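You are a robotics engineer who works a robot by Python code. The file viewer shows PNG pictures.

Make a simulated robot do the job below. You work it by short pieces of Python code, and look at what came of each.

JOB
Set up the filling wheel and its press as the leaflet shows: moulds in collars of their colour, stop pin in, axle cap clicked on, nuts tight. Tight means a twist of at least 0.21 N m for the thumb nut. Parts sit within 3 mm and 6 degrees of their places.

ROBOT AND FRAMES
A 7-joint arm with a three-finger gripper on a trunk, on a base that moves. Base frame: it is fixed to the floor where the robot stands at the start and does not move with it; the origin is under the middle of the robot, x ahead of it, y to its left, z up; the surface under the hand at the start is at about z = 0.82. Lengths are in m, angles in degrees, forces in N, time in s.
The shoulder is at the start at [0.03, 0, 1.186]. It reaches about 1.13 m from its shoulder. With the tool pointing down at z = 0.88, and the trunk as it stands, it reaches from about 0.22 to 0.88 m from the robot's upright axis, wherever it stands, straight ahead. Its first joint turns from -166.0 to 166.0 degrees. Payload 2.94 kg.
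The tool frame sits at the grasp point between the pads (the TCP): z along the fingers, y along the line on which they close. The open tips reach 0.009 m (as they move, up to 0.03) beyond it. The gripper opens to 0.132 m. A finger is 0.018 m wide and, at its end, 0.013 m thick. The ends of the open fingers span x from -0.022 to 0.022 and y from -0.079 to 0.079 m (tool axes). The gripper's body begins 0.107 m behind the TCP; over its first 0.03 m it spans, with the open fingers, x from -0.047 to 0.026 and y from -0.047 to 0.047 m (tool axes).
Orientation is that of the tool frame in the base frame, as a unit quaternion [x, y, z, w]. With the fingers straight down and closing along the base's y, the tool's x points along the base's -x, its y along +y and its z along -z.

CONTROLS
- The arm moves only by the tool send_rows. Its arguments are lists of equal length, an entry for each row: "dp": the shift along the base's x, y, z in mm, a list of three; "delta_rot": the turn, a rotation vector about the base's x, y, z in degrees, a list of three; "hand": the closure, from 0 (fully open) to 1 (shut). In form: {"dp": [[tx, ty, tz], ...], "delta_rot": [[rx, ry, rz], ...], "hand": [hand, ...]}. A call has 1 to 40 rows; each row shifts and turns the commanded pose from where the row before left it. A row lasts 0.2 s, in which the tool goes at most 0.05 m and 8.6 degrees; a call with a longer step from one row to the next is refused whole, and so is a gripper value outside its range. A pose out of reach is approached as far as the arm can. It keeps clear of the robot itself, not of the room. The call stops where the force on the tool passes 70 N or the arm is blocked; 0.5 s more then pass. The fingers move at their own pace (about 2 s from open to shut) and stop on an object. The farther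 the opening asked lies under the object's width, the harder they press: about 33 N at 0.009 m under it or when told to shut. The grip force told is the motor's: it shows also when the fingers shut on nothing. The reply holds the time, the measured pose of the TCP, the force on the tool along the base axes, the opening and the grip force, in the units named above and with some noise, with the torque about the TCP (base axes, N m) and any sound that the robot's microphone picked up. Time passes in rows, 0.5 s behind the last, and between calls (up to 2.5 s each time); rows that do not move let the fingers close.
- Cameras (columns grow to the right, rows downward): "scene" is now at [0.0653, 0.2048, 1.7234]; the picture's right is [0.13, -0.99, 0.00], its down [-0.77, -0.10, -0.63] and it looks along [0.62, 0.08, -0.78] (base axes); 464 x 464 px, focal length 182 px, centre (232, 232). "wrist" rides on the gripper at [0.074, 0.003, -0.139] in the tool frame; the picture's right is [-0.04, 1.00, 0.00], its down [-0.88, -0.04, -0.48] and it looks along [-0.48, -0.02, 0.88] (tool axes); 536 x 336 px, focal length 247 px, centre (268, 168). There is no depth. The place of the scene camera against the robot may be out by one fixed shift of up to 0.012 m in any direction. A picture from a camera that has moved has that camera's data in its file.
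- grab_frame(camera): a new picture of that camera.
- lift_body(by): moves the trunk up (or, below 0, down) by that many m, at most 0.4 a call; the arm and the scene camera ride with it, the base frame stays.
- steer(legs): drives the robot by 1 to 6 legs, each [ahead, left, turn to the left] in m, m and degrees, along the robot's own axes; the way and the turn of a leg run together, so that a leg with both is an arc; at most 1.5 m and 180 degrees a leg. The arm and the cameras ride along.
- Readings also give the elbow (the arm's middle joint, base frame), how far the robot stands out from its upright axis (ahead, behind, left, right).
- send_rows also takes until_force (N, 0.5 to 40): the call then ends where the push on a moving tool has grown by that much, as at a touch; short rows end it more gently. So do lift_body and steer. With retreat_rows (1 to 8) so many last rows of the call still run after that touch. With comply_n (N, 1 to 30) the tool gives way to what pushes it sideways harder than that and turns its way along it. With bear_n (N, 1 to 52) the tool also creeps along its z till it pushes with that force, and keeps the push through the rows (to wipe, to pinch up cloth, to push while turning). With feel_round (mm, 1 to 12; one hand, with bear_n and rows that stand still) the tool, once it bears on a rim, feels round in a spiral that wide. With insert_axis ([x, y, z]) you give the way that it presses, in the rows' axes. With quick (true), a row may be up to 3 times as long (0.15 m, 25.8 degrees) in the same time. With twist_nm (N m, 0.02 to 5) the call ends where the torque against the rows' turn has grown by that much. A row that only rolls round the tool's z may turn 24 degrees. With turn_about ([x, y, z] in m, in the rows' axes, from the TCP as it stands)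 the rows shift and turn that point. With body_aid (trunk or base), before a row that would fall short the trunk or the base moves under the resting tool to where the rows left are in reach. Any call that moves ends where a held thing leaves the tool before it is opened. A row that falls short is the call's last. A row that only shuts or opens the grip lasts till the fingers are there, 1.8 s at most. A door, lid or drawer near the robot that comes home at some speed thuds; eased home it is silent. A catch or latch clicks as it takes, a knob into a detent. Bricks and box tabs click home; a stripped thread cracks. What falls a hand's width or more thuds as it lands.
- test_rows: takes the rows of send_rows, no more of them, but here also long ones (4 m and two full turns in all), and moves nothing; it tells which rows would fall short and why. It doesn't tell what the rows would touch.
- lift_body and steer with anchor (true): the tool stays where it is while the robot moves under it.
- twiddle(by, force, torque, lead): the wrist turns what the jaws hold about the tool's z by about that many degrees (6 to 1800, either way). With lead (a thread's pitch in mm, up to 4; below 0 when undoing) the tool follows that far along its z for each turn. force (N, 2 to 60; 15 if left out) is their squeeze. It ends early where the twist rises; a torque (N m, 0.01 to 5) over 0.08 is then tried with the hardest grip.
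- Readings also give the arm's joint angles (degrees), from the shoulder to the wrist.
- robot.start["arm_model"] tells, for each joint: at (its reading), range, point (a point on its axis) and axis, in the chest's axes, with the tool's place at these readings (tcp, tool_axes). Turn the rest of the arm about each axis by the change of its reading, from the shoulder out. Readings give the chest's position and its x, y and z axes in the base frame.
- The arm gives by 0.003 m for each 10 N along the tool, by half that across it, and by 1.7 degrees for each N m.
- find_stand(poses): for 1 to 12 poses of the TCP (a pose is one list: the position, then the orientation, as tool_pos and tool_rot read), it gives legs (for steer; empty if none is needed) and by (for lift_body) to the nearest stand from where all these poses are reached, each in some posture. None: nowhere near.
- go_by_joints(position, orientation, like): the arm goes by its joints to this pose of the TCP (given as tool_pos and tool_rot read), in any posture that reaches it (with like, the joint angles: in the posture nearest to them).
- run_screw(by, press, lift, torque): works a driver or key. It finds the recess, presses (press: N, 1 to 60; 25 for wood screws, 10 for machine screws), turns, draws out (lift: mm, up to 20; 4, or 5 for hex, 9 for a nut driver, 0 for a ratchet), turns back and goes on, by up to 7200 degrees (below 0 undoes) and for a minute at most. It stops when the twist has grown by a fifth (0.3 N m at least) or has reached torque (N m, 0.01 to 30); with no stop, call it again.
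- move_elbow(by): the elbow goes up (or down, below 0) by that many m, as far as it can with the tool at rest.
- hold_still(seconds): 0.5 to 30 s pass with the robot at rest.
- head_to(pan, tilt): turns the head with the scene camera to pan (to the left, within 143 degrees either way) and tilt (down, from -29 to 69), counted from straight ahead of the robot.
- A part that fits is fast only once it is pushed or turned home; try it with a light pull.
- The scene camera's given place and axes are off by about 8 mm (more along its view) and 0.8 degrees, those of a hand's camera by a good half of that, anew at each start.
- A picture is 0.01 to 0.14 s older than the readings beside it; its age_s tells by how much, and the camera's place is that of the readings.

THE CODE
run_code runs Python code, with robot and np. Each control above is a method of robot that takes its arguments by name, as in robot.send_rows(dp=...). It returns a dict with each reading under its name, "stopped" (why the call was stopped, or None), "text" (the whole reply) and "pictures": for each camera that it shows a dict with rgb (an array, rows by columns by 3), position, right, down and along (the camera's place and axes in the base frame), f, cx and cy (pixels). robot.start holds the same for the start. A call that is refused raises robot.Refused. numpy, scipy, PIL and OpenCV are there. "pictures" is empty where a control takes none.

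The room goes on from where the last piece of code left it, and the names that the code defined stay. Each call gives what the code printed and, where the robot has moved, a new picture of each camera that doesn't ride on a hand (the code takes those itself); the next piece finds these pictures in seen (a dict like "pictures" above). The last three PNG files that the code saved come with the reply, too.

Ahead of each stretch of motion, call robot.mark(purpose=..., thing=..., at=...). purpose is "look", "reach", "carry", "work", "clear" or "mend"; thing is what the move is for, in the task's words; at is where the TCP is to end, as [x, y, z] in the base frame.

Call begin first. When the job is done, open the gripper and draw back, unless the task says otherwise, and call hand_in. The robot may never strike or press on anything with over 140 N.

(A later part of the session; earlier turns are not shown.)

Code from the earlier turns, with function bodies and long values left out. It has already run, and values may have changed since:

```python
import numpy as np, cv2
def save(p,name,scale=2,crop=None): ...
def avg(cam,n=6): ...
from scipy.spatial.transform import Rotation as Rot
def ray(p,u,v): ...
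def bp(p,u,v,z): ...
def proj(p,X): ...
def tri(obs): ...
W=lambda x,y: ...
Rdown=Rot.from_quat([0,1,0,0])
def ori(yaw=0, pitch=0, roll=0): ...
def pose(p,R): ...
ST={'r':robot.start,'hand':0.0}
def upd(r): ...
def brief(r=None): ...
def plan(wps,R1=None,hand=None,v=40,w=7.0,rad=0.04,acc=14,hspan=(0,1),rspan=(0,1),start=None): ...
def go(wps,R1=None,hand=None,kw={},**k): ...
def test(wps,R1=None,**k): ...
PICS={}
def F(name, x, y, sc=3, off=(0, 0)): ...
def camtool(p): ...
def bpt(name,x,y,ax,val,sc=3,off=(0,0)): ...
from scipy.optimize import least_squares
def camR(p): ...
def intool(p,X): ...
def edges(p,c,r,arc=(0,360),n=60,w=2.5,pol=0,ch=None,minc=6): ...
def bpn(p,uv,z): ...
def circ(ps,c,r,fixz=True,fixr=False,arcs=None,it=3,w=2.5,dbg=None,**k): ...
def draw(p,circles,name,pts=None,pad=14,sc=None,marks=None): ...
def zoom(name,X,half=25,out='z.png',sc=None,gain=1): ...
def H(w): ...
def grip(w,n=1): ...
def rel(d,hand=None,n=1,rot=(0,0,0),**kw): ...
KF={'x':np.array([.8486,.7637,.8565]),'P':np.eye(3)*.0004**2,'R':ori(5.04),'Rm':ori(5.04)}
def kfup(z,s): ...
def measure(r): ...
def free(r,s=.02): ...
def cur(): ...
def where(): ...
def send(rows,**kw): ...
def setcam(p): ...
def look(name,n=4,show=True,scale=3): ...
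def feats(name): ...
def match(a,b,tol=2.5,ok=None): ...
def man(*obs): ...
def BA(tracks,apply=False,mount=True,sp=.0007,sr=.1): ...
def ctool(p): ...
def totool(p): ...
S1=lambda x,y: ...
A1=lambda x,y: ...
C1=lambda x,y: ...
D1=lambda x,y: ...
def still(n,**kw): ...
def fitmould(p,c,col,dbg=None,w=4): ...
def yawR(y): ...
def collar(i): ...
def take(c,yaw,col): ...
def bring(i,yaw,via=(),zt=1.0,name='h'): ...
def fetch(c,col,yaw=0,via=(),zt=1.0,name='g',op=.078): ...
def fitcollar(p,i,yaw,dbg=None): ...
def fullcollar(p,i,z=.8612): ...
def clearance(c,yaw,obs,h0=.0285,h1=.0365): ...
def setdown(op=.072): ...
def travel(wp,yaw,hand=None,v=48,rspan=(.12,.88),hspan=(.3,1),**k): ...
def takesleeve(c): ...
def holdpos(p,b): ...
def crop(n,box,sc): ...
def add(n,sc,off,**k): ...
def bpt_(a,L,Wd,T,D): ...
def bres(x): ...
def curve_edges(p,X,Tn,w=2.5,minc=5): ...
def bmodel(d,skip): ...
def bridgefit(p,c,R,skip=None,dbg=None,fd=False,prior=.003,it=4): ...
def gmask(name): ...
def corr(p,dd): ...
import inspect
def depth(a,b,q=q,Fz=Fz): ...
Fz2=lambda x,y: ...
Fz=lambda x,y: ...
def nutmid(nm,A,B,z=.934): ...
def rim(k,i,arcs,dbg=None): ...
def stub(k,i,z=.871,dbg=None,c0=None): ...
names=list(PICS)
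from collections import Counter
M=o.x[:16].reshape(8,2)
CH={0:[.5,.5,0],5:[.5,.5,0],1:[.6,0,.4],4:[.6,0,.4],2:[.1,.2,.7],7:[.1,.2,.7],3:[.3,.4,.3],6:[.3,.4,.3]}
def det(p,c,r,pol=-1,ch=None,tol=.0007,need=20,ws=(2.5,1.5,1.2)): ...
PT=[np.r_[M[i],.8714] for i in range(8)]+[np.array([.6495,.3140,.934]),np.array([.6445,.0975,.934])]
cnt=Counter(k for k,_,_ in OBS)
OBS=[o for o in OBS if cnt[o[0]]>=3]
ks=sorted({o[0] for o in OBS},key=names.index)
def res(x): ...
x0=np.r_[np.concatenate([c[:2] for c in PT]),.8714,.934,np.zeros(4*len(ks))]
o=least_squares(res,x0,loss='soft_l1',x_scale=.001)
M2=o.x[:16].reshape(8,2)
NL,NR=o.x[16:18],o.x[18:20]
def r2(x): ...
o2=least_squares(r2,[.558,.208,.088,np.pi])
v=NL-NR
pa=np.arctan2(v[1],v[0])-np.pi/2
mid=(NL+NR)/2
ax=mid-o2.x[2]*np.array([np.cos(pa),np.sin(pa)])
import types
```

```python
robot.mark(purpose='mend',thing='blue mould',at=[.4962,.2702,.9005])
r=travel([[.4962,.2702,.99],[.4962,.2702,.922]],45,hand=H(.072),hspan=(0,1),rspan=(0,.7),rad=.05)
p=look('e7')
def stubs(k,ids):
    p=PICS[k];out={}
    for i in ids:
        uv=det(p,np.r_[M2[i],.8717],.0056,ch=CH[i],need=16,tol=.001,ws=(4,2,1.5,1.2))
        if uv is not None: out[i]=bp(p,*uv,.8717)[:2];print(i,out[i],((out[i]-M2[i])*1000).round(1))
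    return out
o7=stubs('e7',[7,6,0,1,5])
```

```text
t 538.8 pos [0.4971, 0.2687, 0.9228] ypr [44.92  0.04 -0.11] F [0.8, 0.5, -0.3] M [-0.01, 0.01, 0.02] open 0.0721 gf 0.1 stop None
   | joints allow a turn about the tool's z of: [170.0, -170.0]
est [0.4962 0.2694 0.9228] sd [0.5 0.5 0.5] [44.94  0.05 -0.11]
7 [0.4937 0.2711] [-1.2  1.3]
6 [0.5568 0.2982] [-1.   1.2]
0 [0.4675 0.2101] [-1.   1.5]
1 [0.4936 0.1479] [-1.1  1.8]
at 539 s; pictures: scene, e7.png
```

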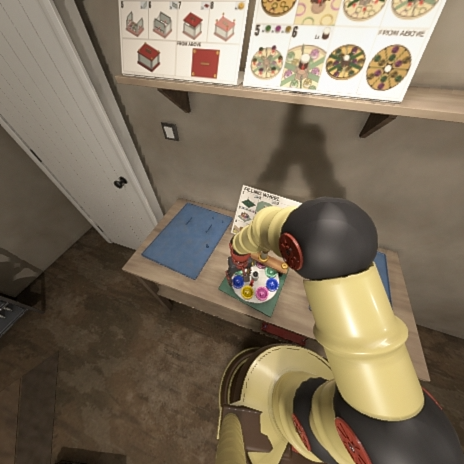

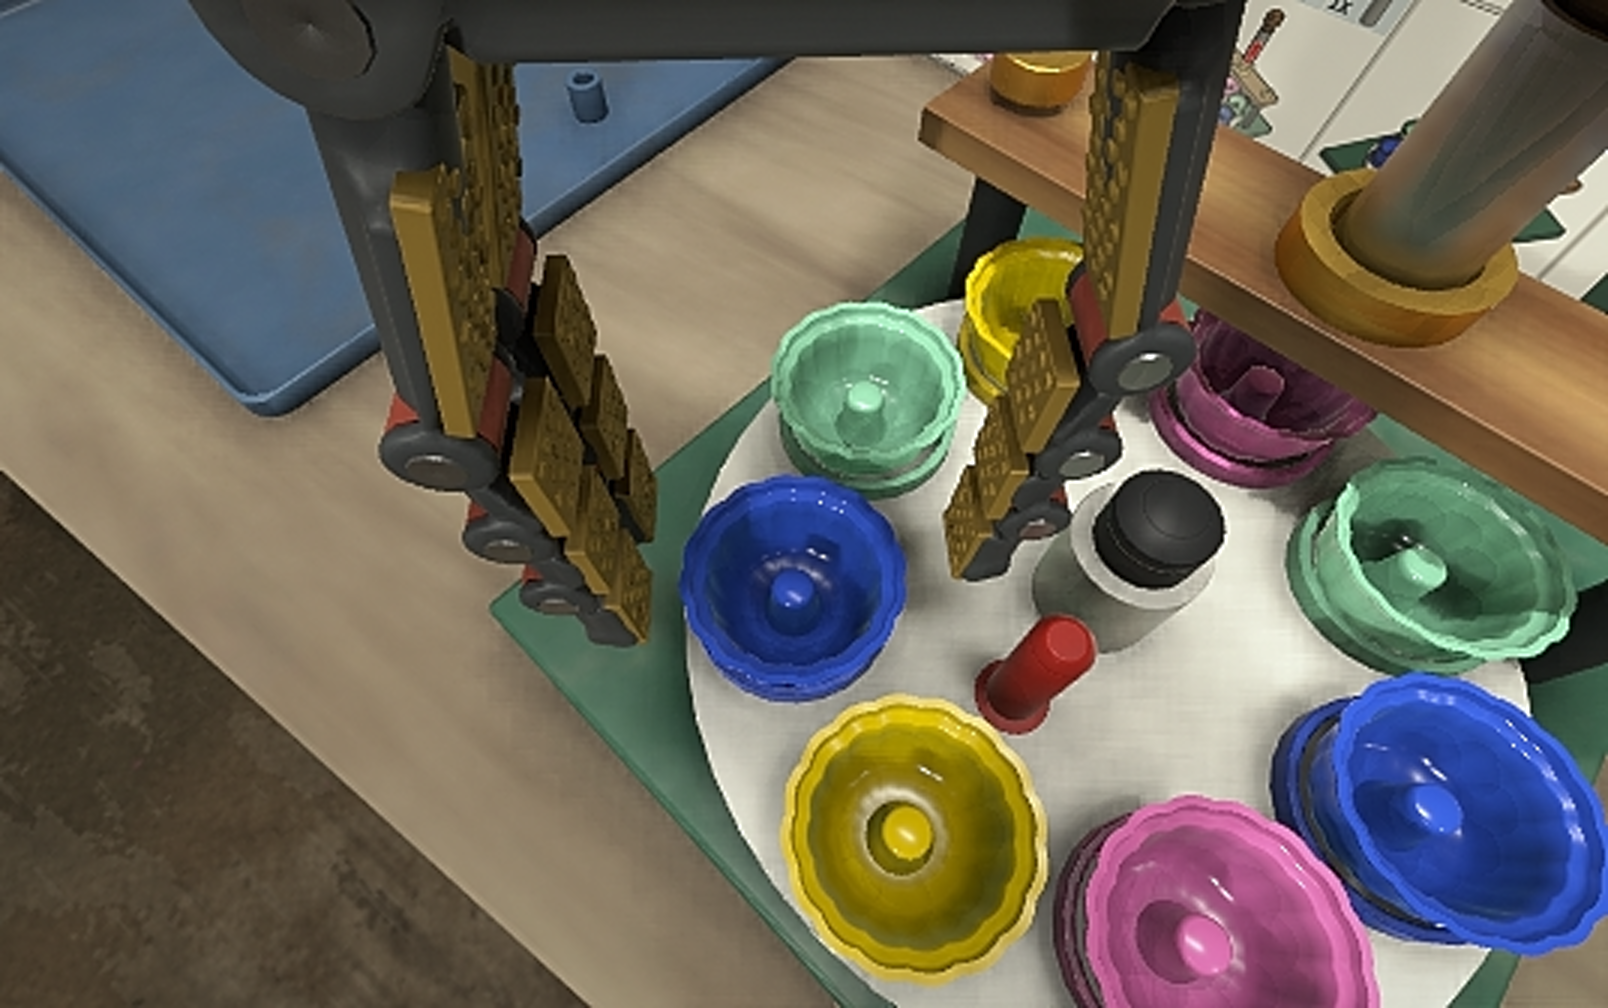

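```python
r=go([[.4950,.2715,.917],[.4950,.2715,.9005]],v=8,rad=.003,kw=dict(until_force=4))
assert not r['stopped']
r=grip(.0535,2)
p=look('e8')
o8=stubs('e8',[7,6,0,1,2])
```

```text
t 540.1 pos [0.4947, 0.2721, 0.8995] ypr [44.92  0.04 -0.11] F [-0.1, 1.5, -0.2] M [-0.01, 0.0, 0.03] open 0.072 gf 0.0 stop None
   | joints allow a turn about the tool's z of: [170.0, -170.0]
est [0.4949 0.2719 0.9003] sd [0.4 0.4 0.4] [44.96  0.08 -0.11]
t 541.3 pos [0.495, 0.2713, 0.9] ypr [44.92  0.15 -0.06] F [0.1, -0.2, 0.0] M [-0.02, 0.0, 0.01] open 0.058 gf 12.1 stop None
   | mean force: [-0.06, 0.1, 0.05]
   | joints allow a turn about the tool's z of: [170.0, -170.0]
est [0.4949 0.2718 0.9002] sd [0.4 0.4 0.4] [44.96  0.17 -0.1 ]
7 [0.4929 0.2712] [-2.   1.4]
6 [0.5567 0.2979] [-1.   0.9]
0 [0.4671 0.2092] [-1.4  0.7]
1 [0.4935 0.1466] [-1.3  0.5]
2 [0.5565 0.1196] [-1.3  0.5]
at 541 s; pictures: scene, e8.png
```

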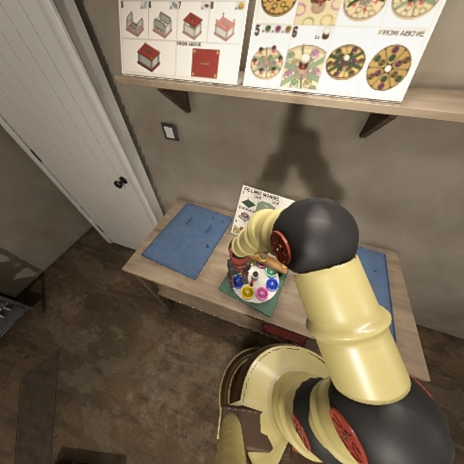

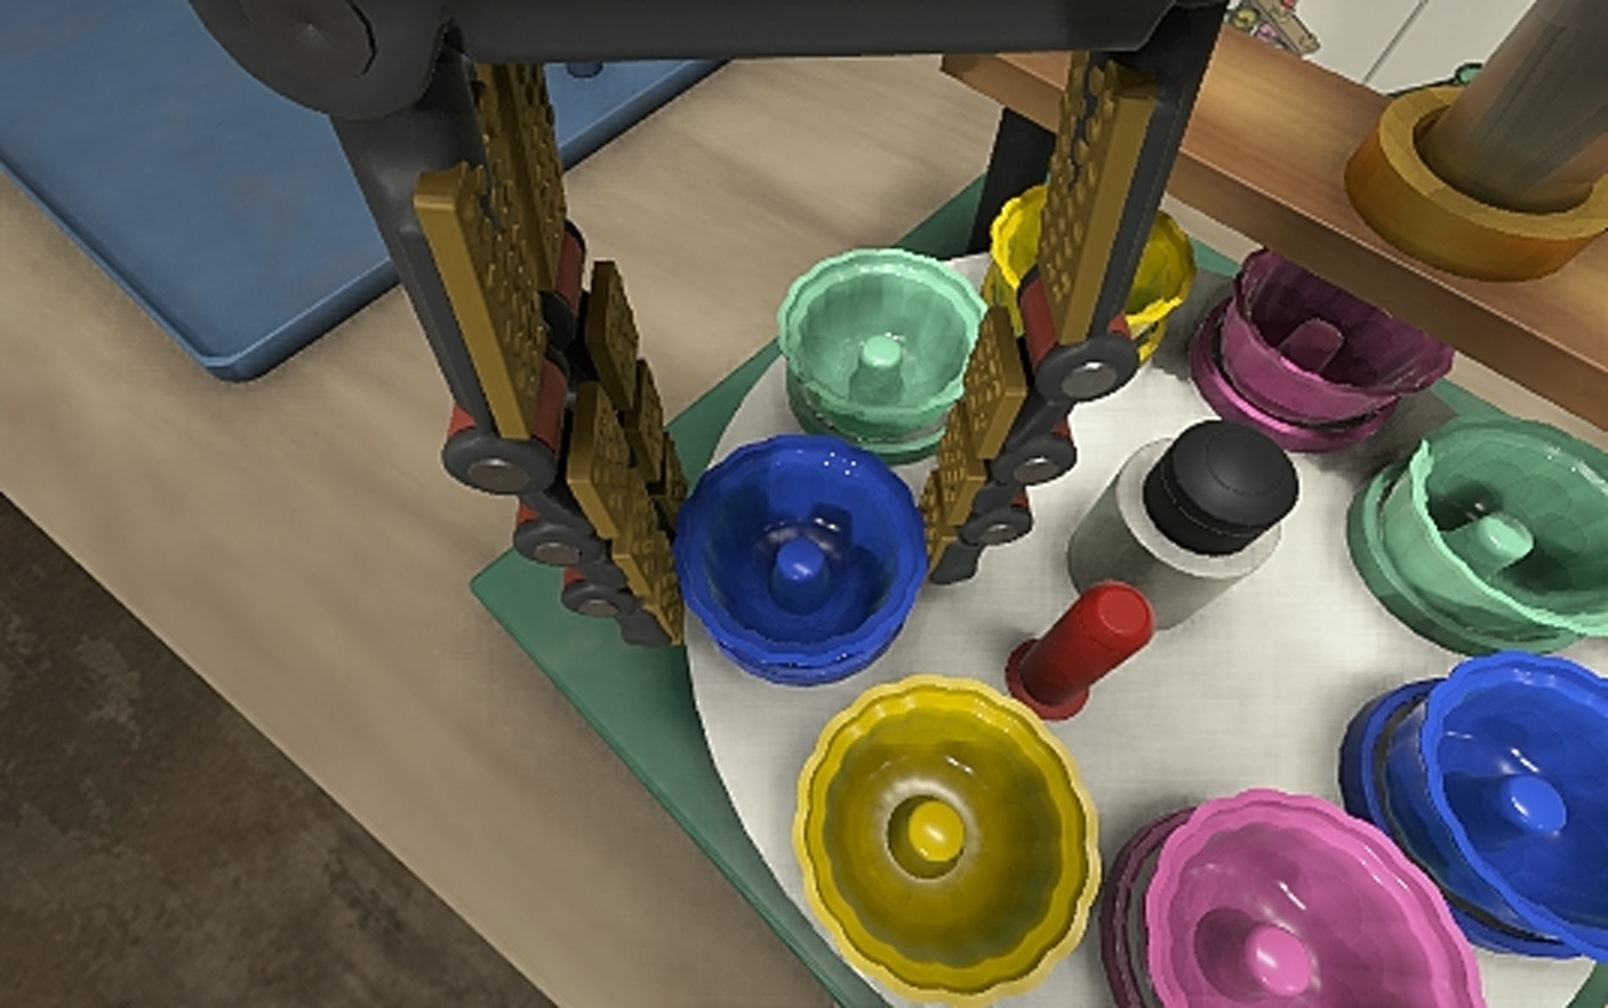

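```python
r=send(dict(dp=[[.85,.5,0],[.85,.5,0],[0,0,0],[0,0,0],[0,0,0]],delta_rot=[[0,0,0]]*5,hand=[ST['hand']]*4+[H(.072)]))
p=look('e9')
o9=stubs('e9',[7,6,0,1,2])
```

```text
t 542.8 pos [0.4951, 0.2726, 0.9007] ypr [44.92  0.08  0.41] F [0.4, 0.5, 0.3] M [0.0, -0.01, -0.03] open 0.0722 gf 0.1 stop None
   | mean force: [0.13, 0.28, 0.16]
   | joints allow a turn about the tool's z of: [170.0, -170.0]
est [0.4961 0.273  0.9003] sd [0.4 0.4 0.4] [44.94  0.06  0.33]
7 [0.4941 0.272 ] [-0.8  2.2]
6 [0.5564 0.2975] [-1.4  0.5]
0 [0.4671 0.2091] [-1.4  0.5]
1 [0.4934 0.1468] [-1.4  0.7]
2 [0.5559 0.1199] [-2.   0.9]
at 543 s; pictures: scene, e9.png
```

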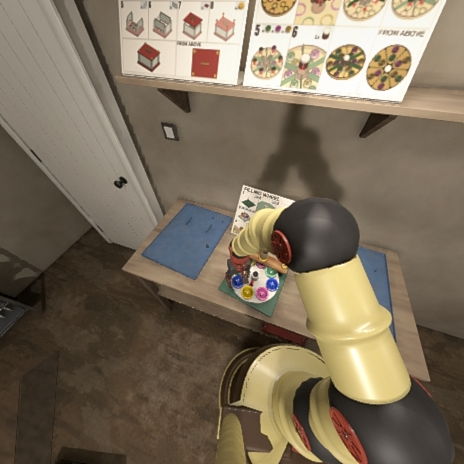

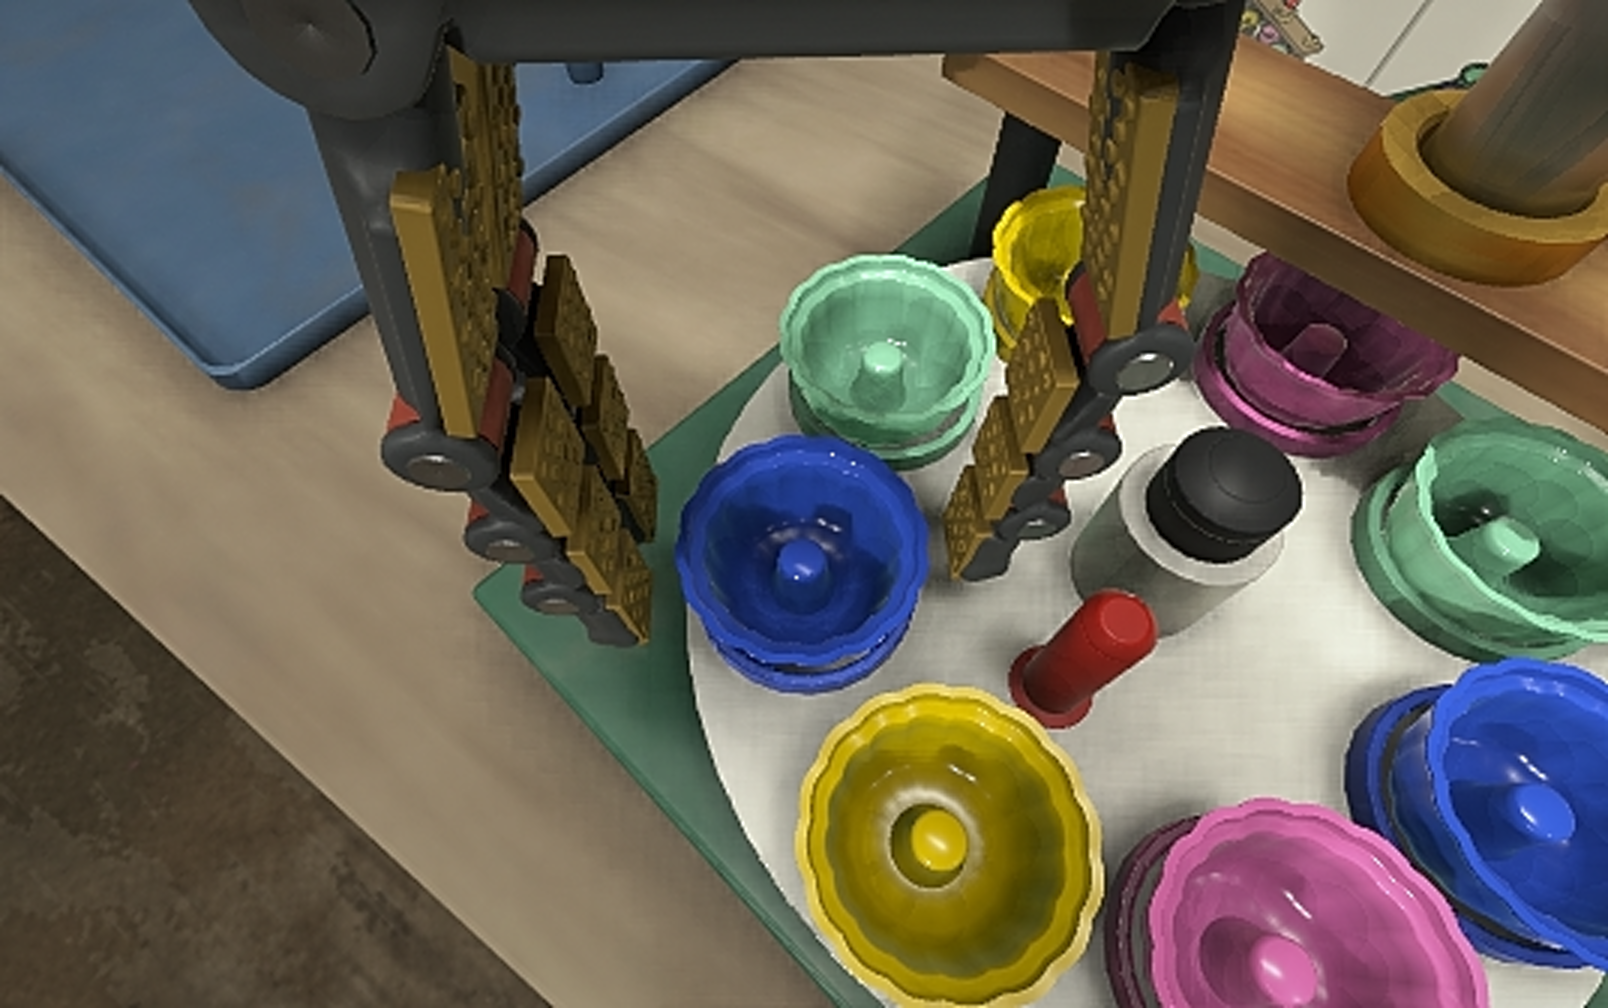

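```python
x=KF['x'].copy()
robot.mark(purpose='clear',thing='blue mould',at=[.48,.26,1.09])
r=go([[x[0],x[1],1.0],[.48,.26,1.09]],hand=0.,hspan=(.55,1))
p=look('fin2',n=8)
oo=stubs('fin2',range(8))
```

```text
t 545.1 pos [0.4799, 0.2621, 1.0894] ypr [44.77 -0.02  0.36] F [-1.6, -0.6, -0.3] M [0.01, 0.0, -0.02] open 0.1314 gf 0.1 stop None
   | joints allow a turn about the tool's z of: [160.0, -170.0]
est [0.4803 0.2617 1.0897] sd [0.5 0.5 0.5] [44.79 -0.11  0.29]
0 [0.4661 0.2102] [-2.4  1.6]
1 [0.4923 0.148 ] [-2.5  1.9]
2 [0.5567 0.1204] [-1.1  1.4]
3 [0.617 0.147] [-1.7  1.8]
5 [0.6201 0.2736] [-1.4  2.3]
6 [0.5568 0.2995] [-1.   2.5]
7 [0.4969 0.273 ] [2.  3.2]
at 545 s; pictures: scene, fin2.png
```

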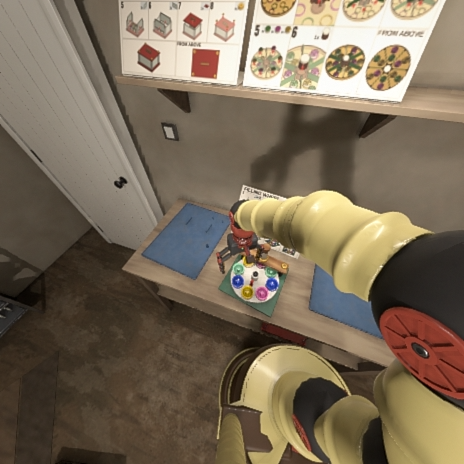

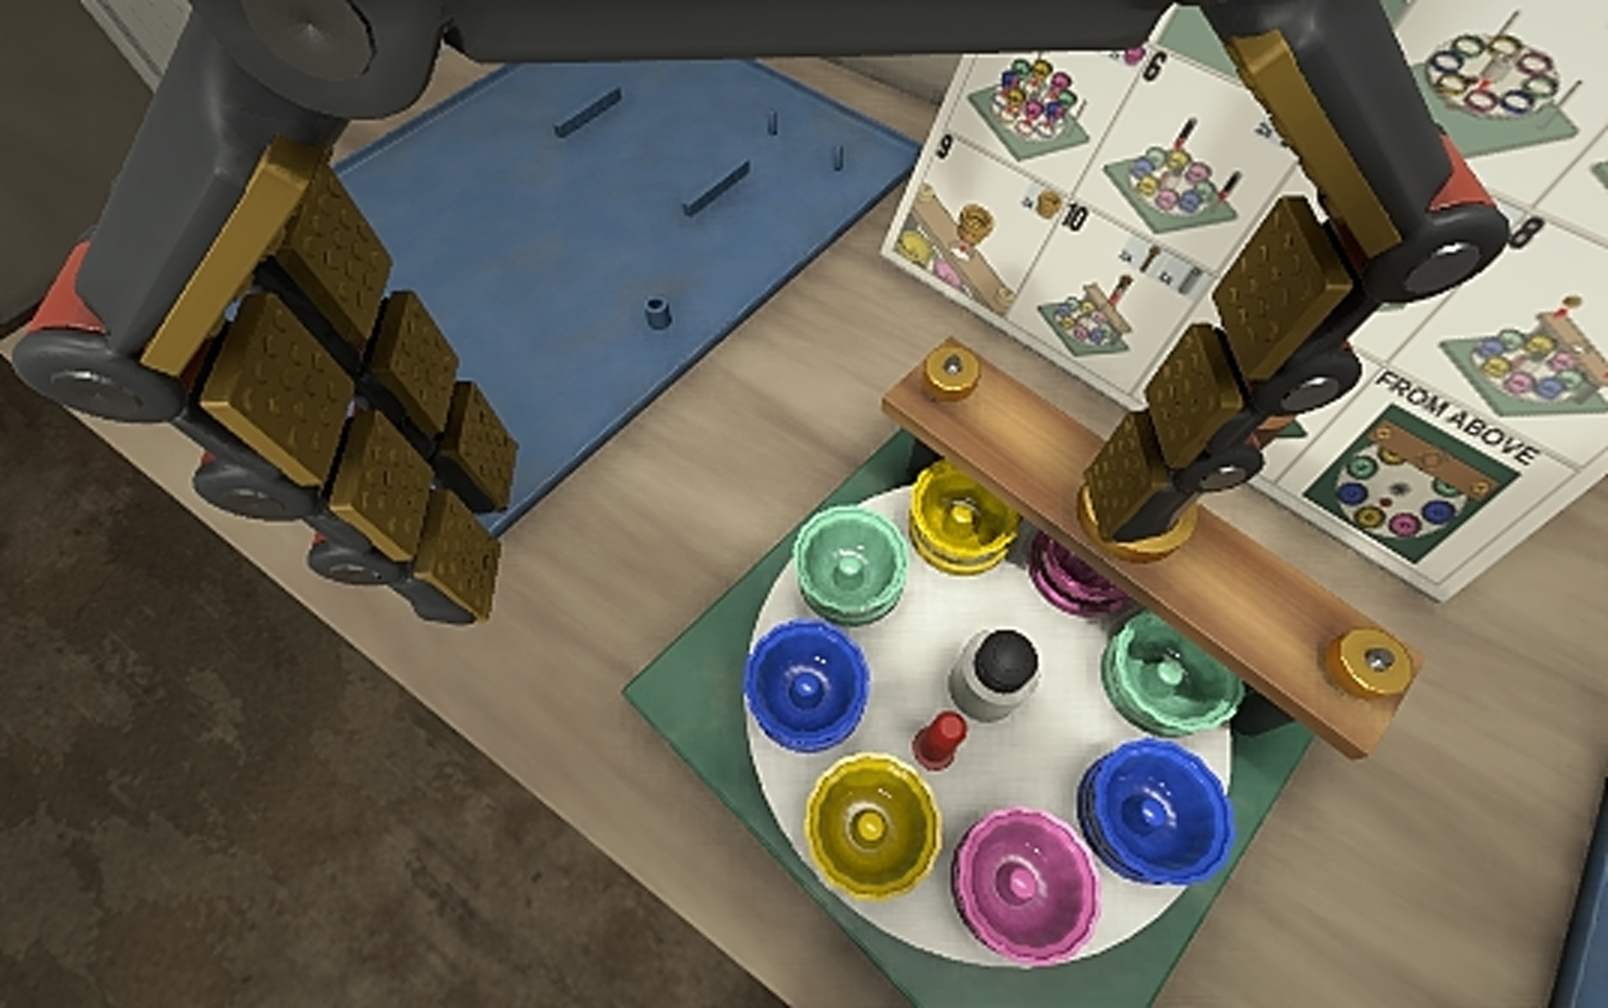

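```python
p=PICS['fin2']
off=np.mean([oo[i]-M2[i] for i in (0,6,1,5)],0)
exp=np.r_[M2[7]+off+[.0006,.00165],.8717]
draw(p,[(exp,.0056),(np.r_[exp[:2],.882],.0305)],'d.png')
for i,ch in((7,(1,0,0)),(6,(1,0,0)),(0,(0,0,1))):
    c,rr=circ(p,np.r_[M2[i]+off,.882],.030,pol=1,ch=ch,w=3);print(i,((c[:2]-M2[i]-off)*1000).round(1))
s3=avg('scene');save(s3['rgb'],'s.png',8,(200,210,320,330))
```

```text
circle [0.4916 0.2716 0.882 ] r 0.0299 n 56 med px 0.55
7 [-1.5 -0.3]
circle [0.5557 0.2987 0.882 ] r 0.0273 n 55 med px 0.20
6 [-0.3 -0.3]
circle [0.4664 0.2101 0.882 ] r 0.0273 n 59 med px 0.18
0 [-0.3 -0.5]
at 545 s; pictures: d.png, s.png
```

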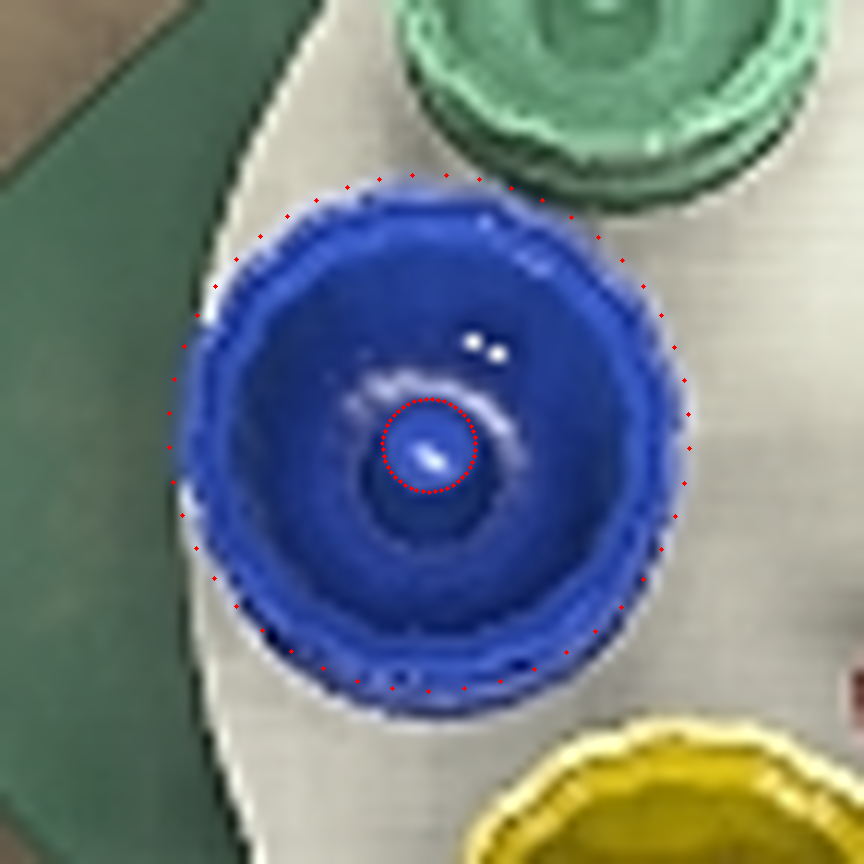

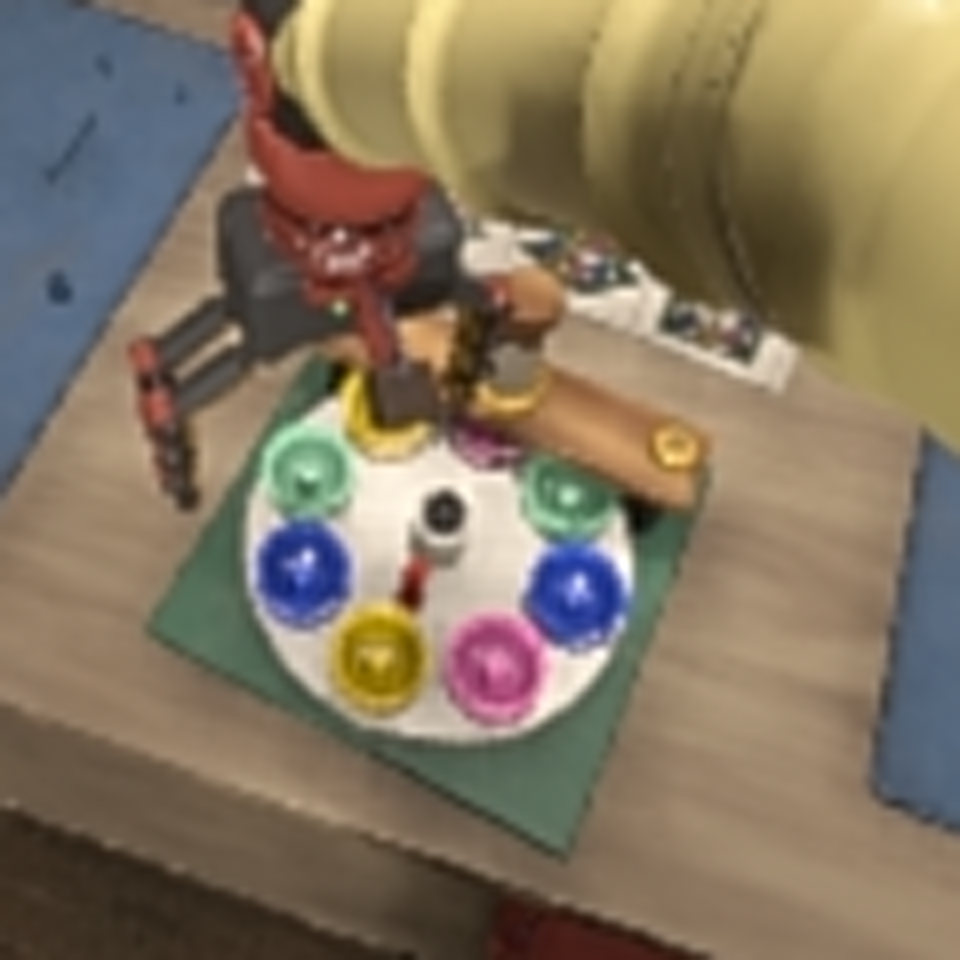

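Request:
hand_in()

```text
Handed in.
```

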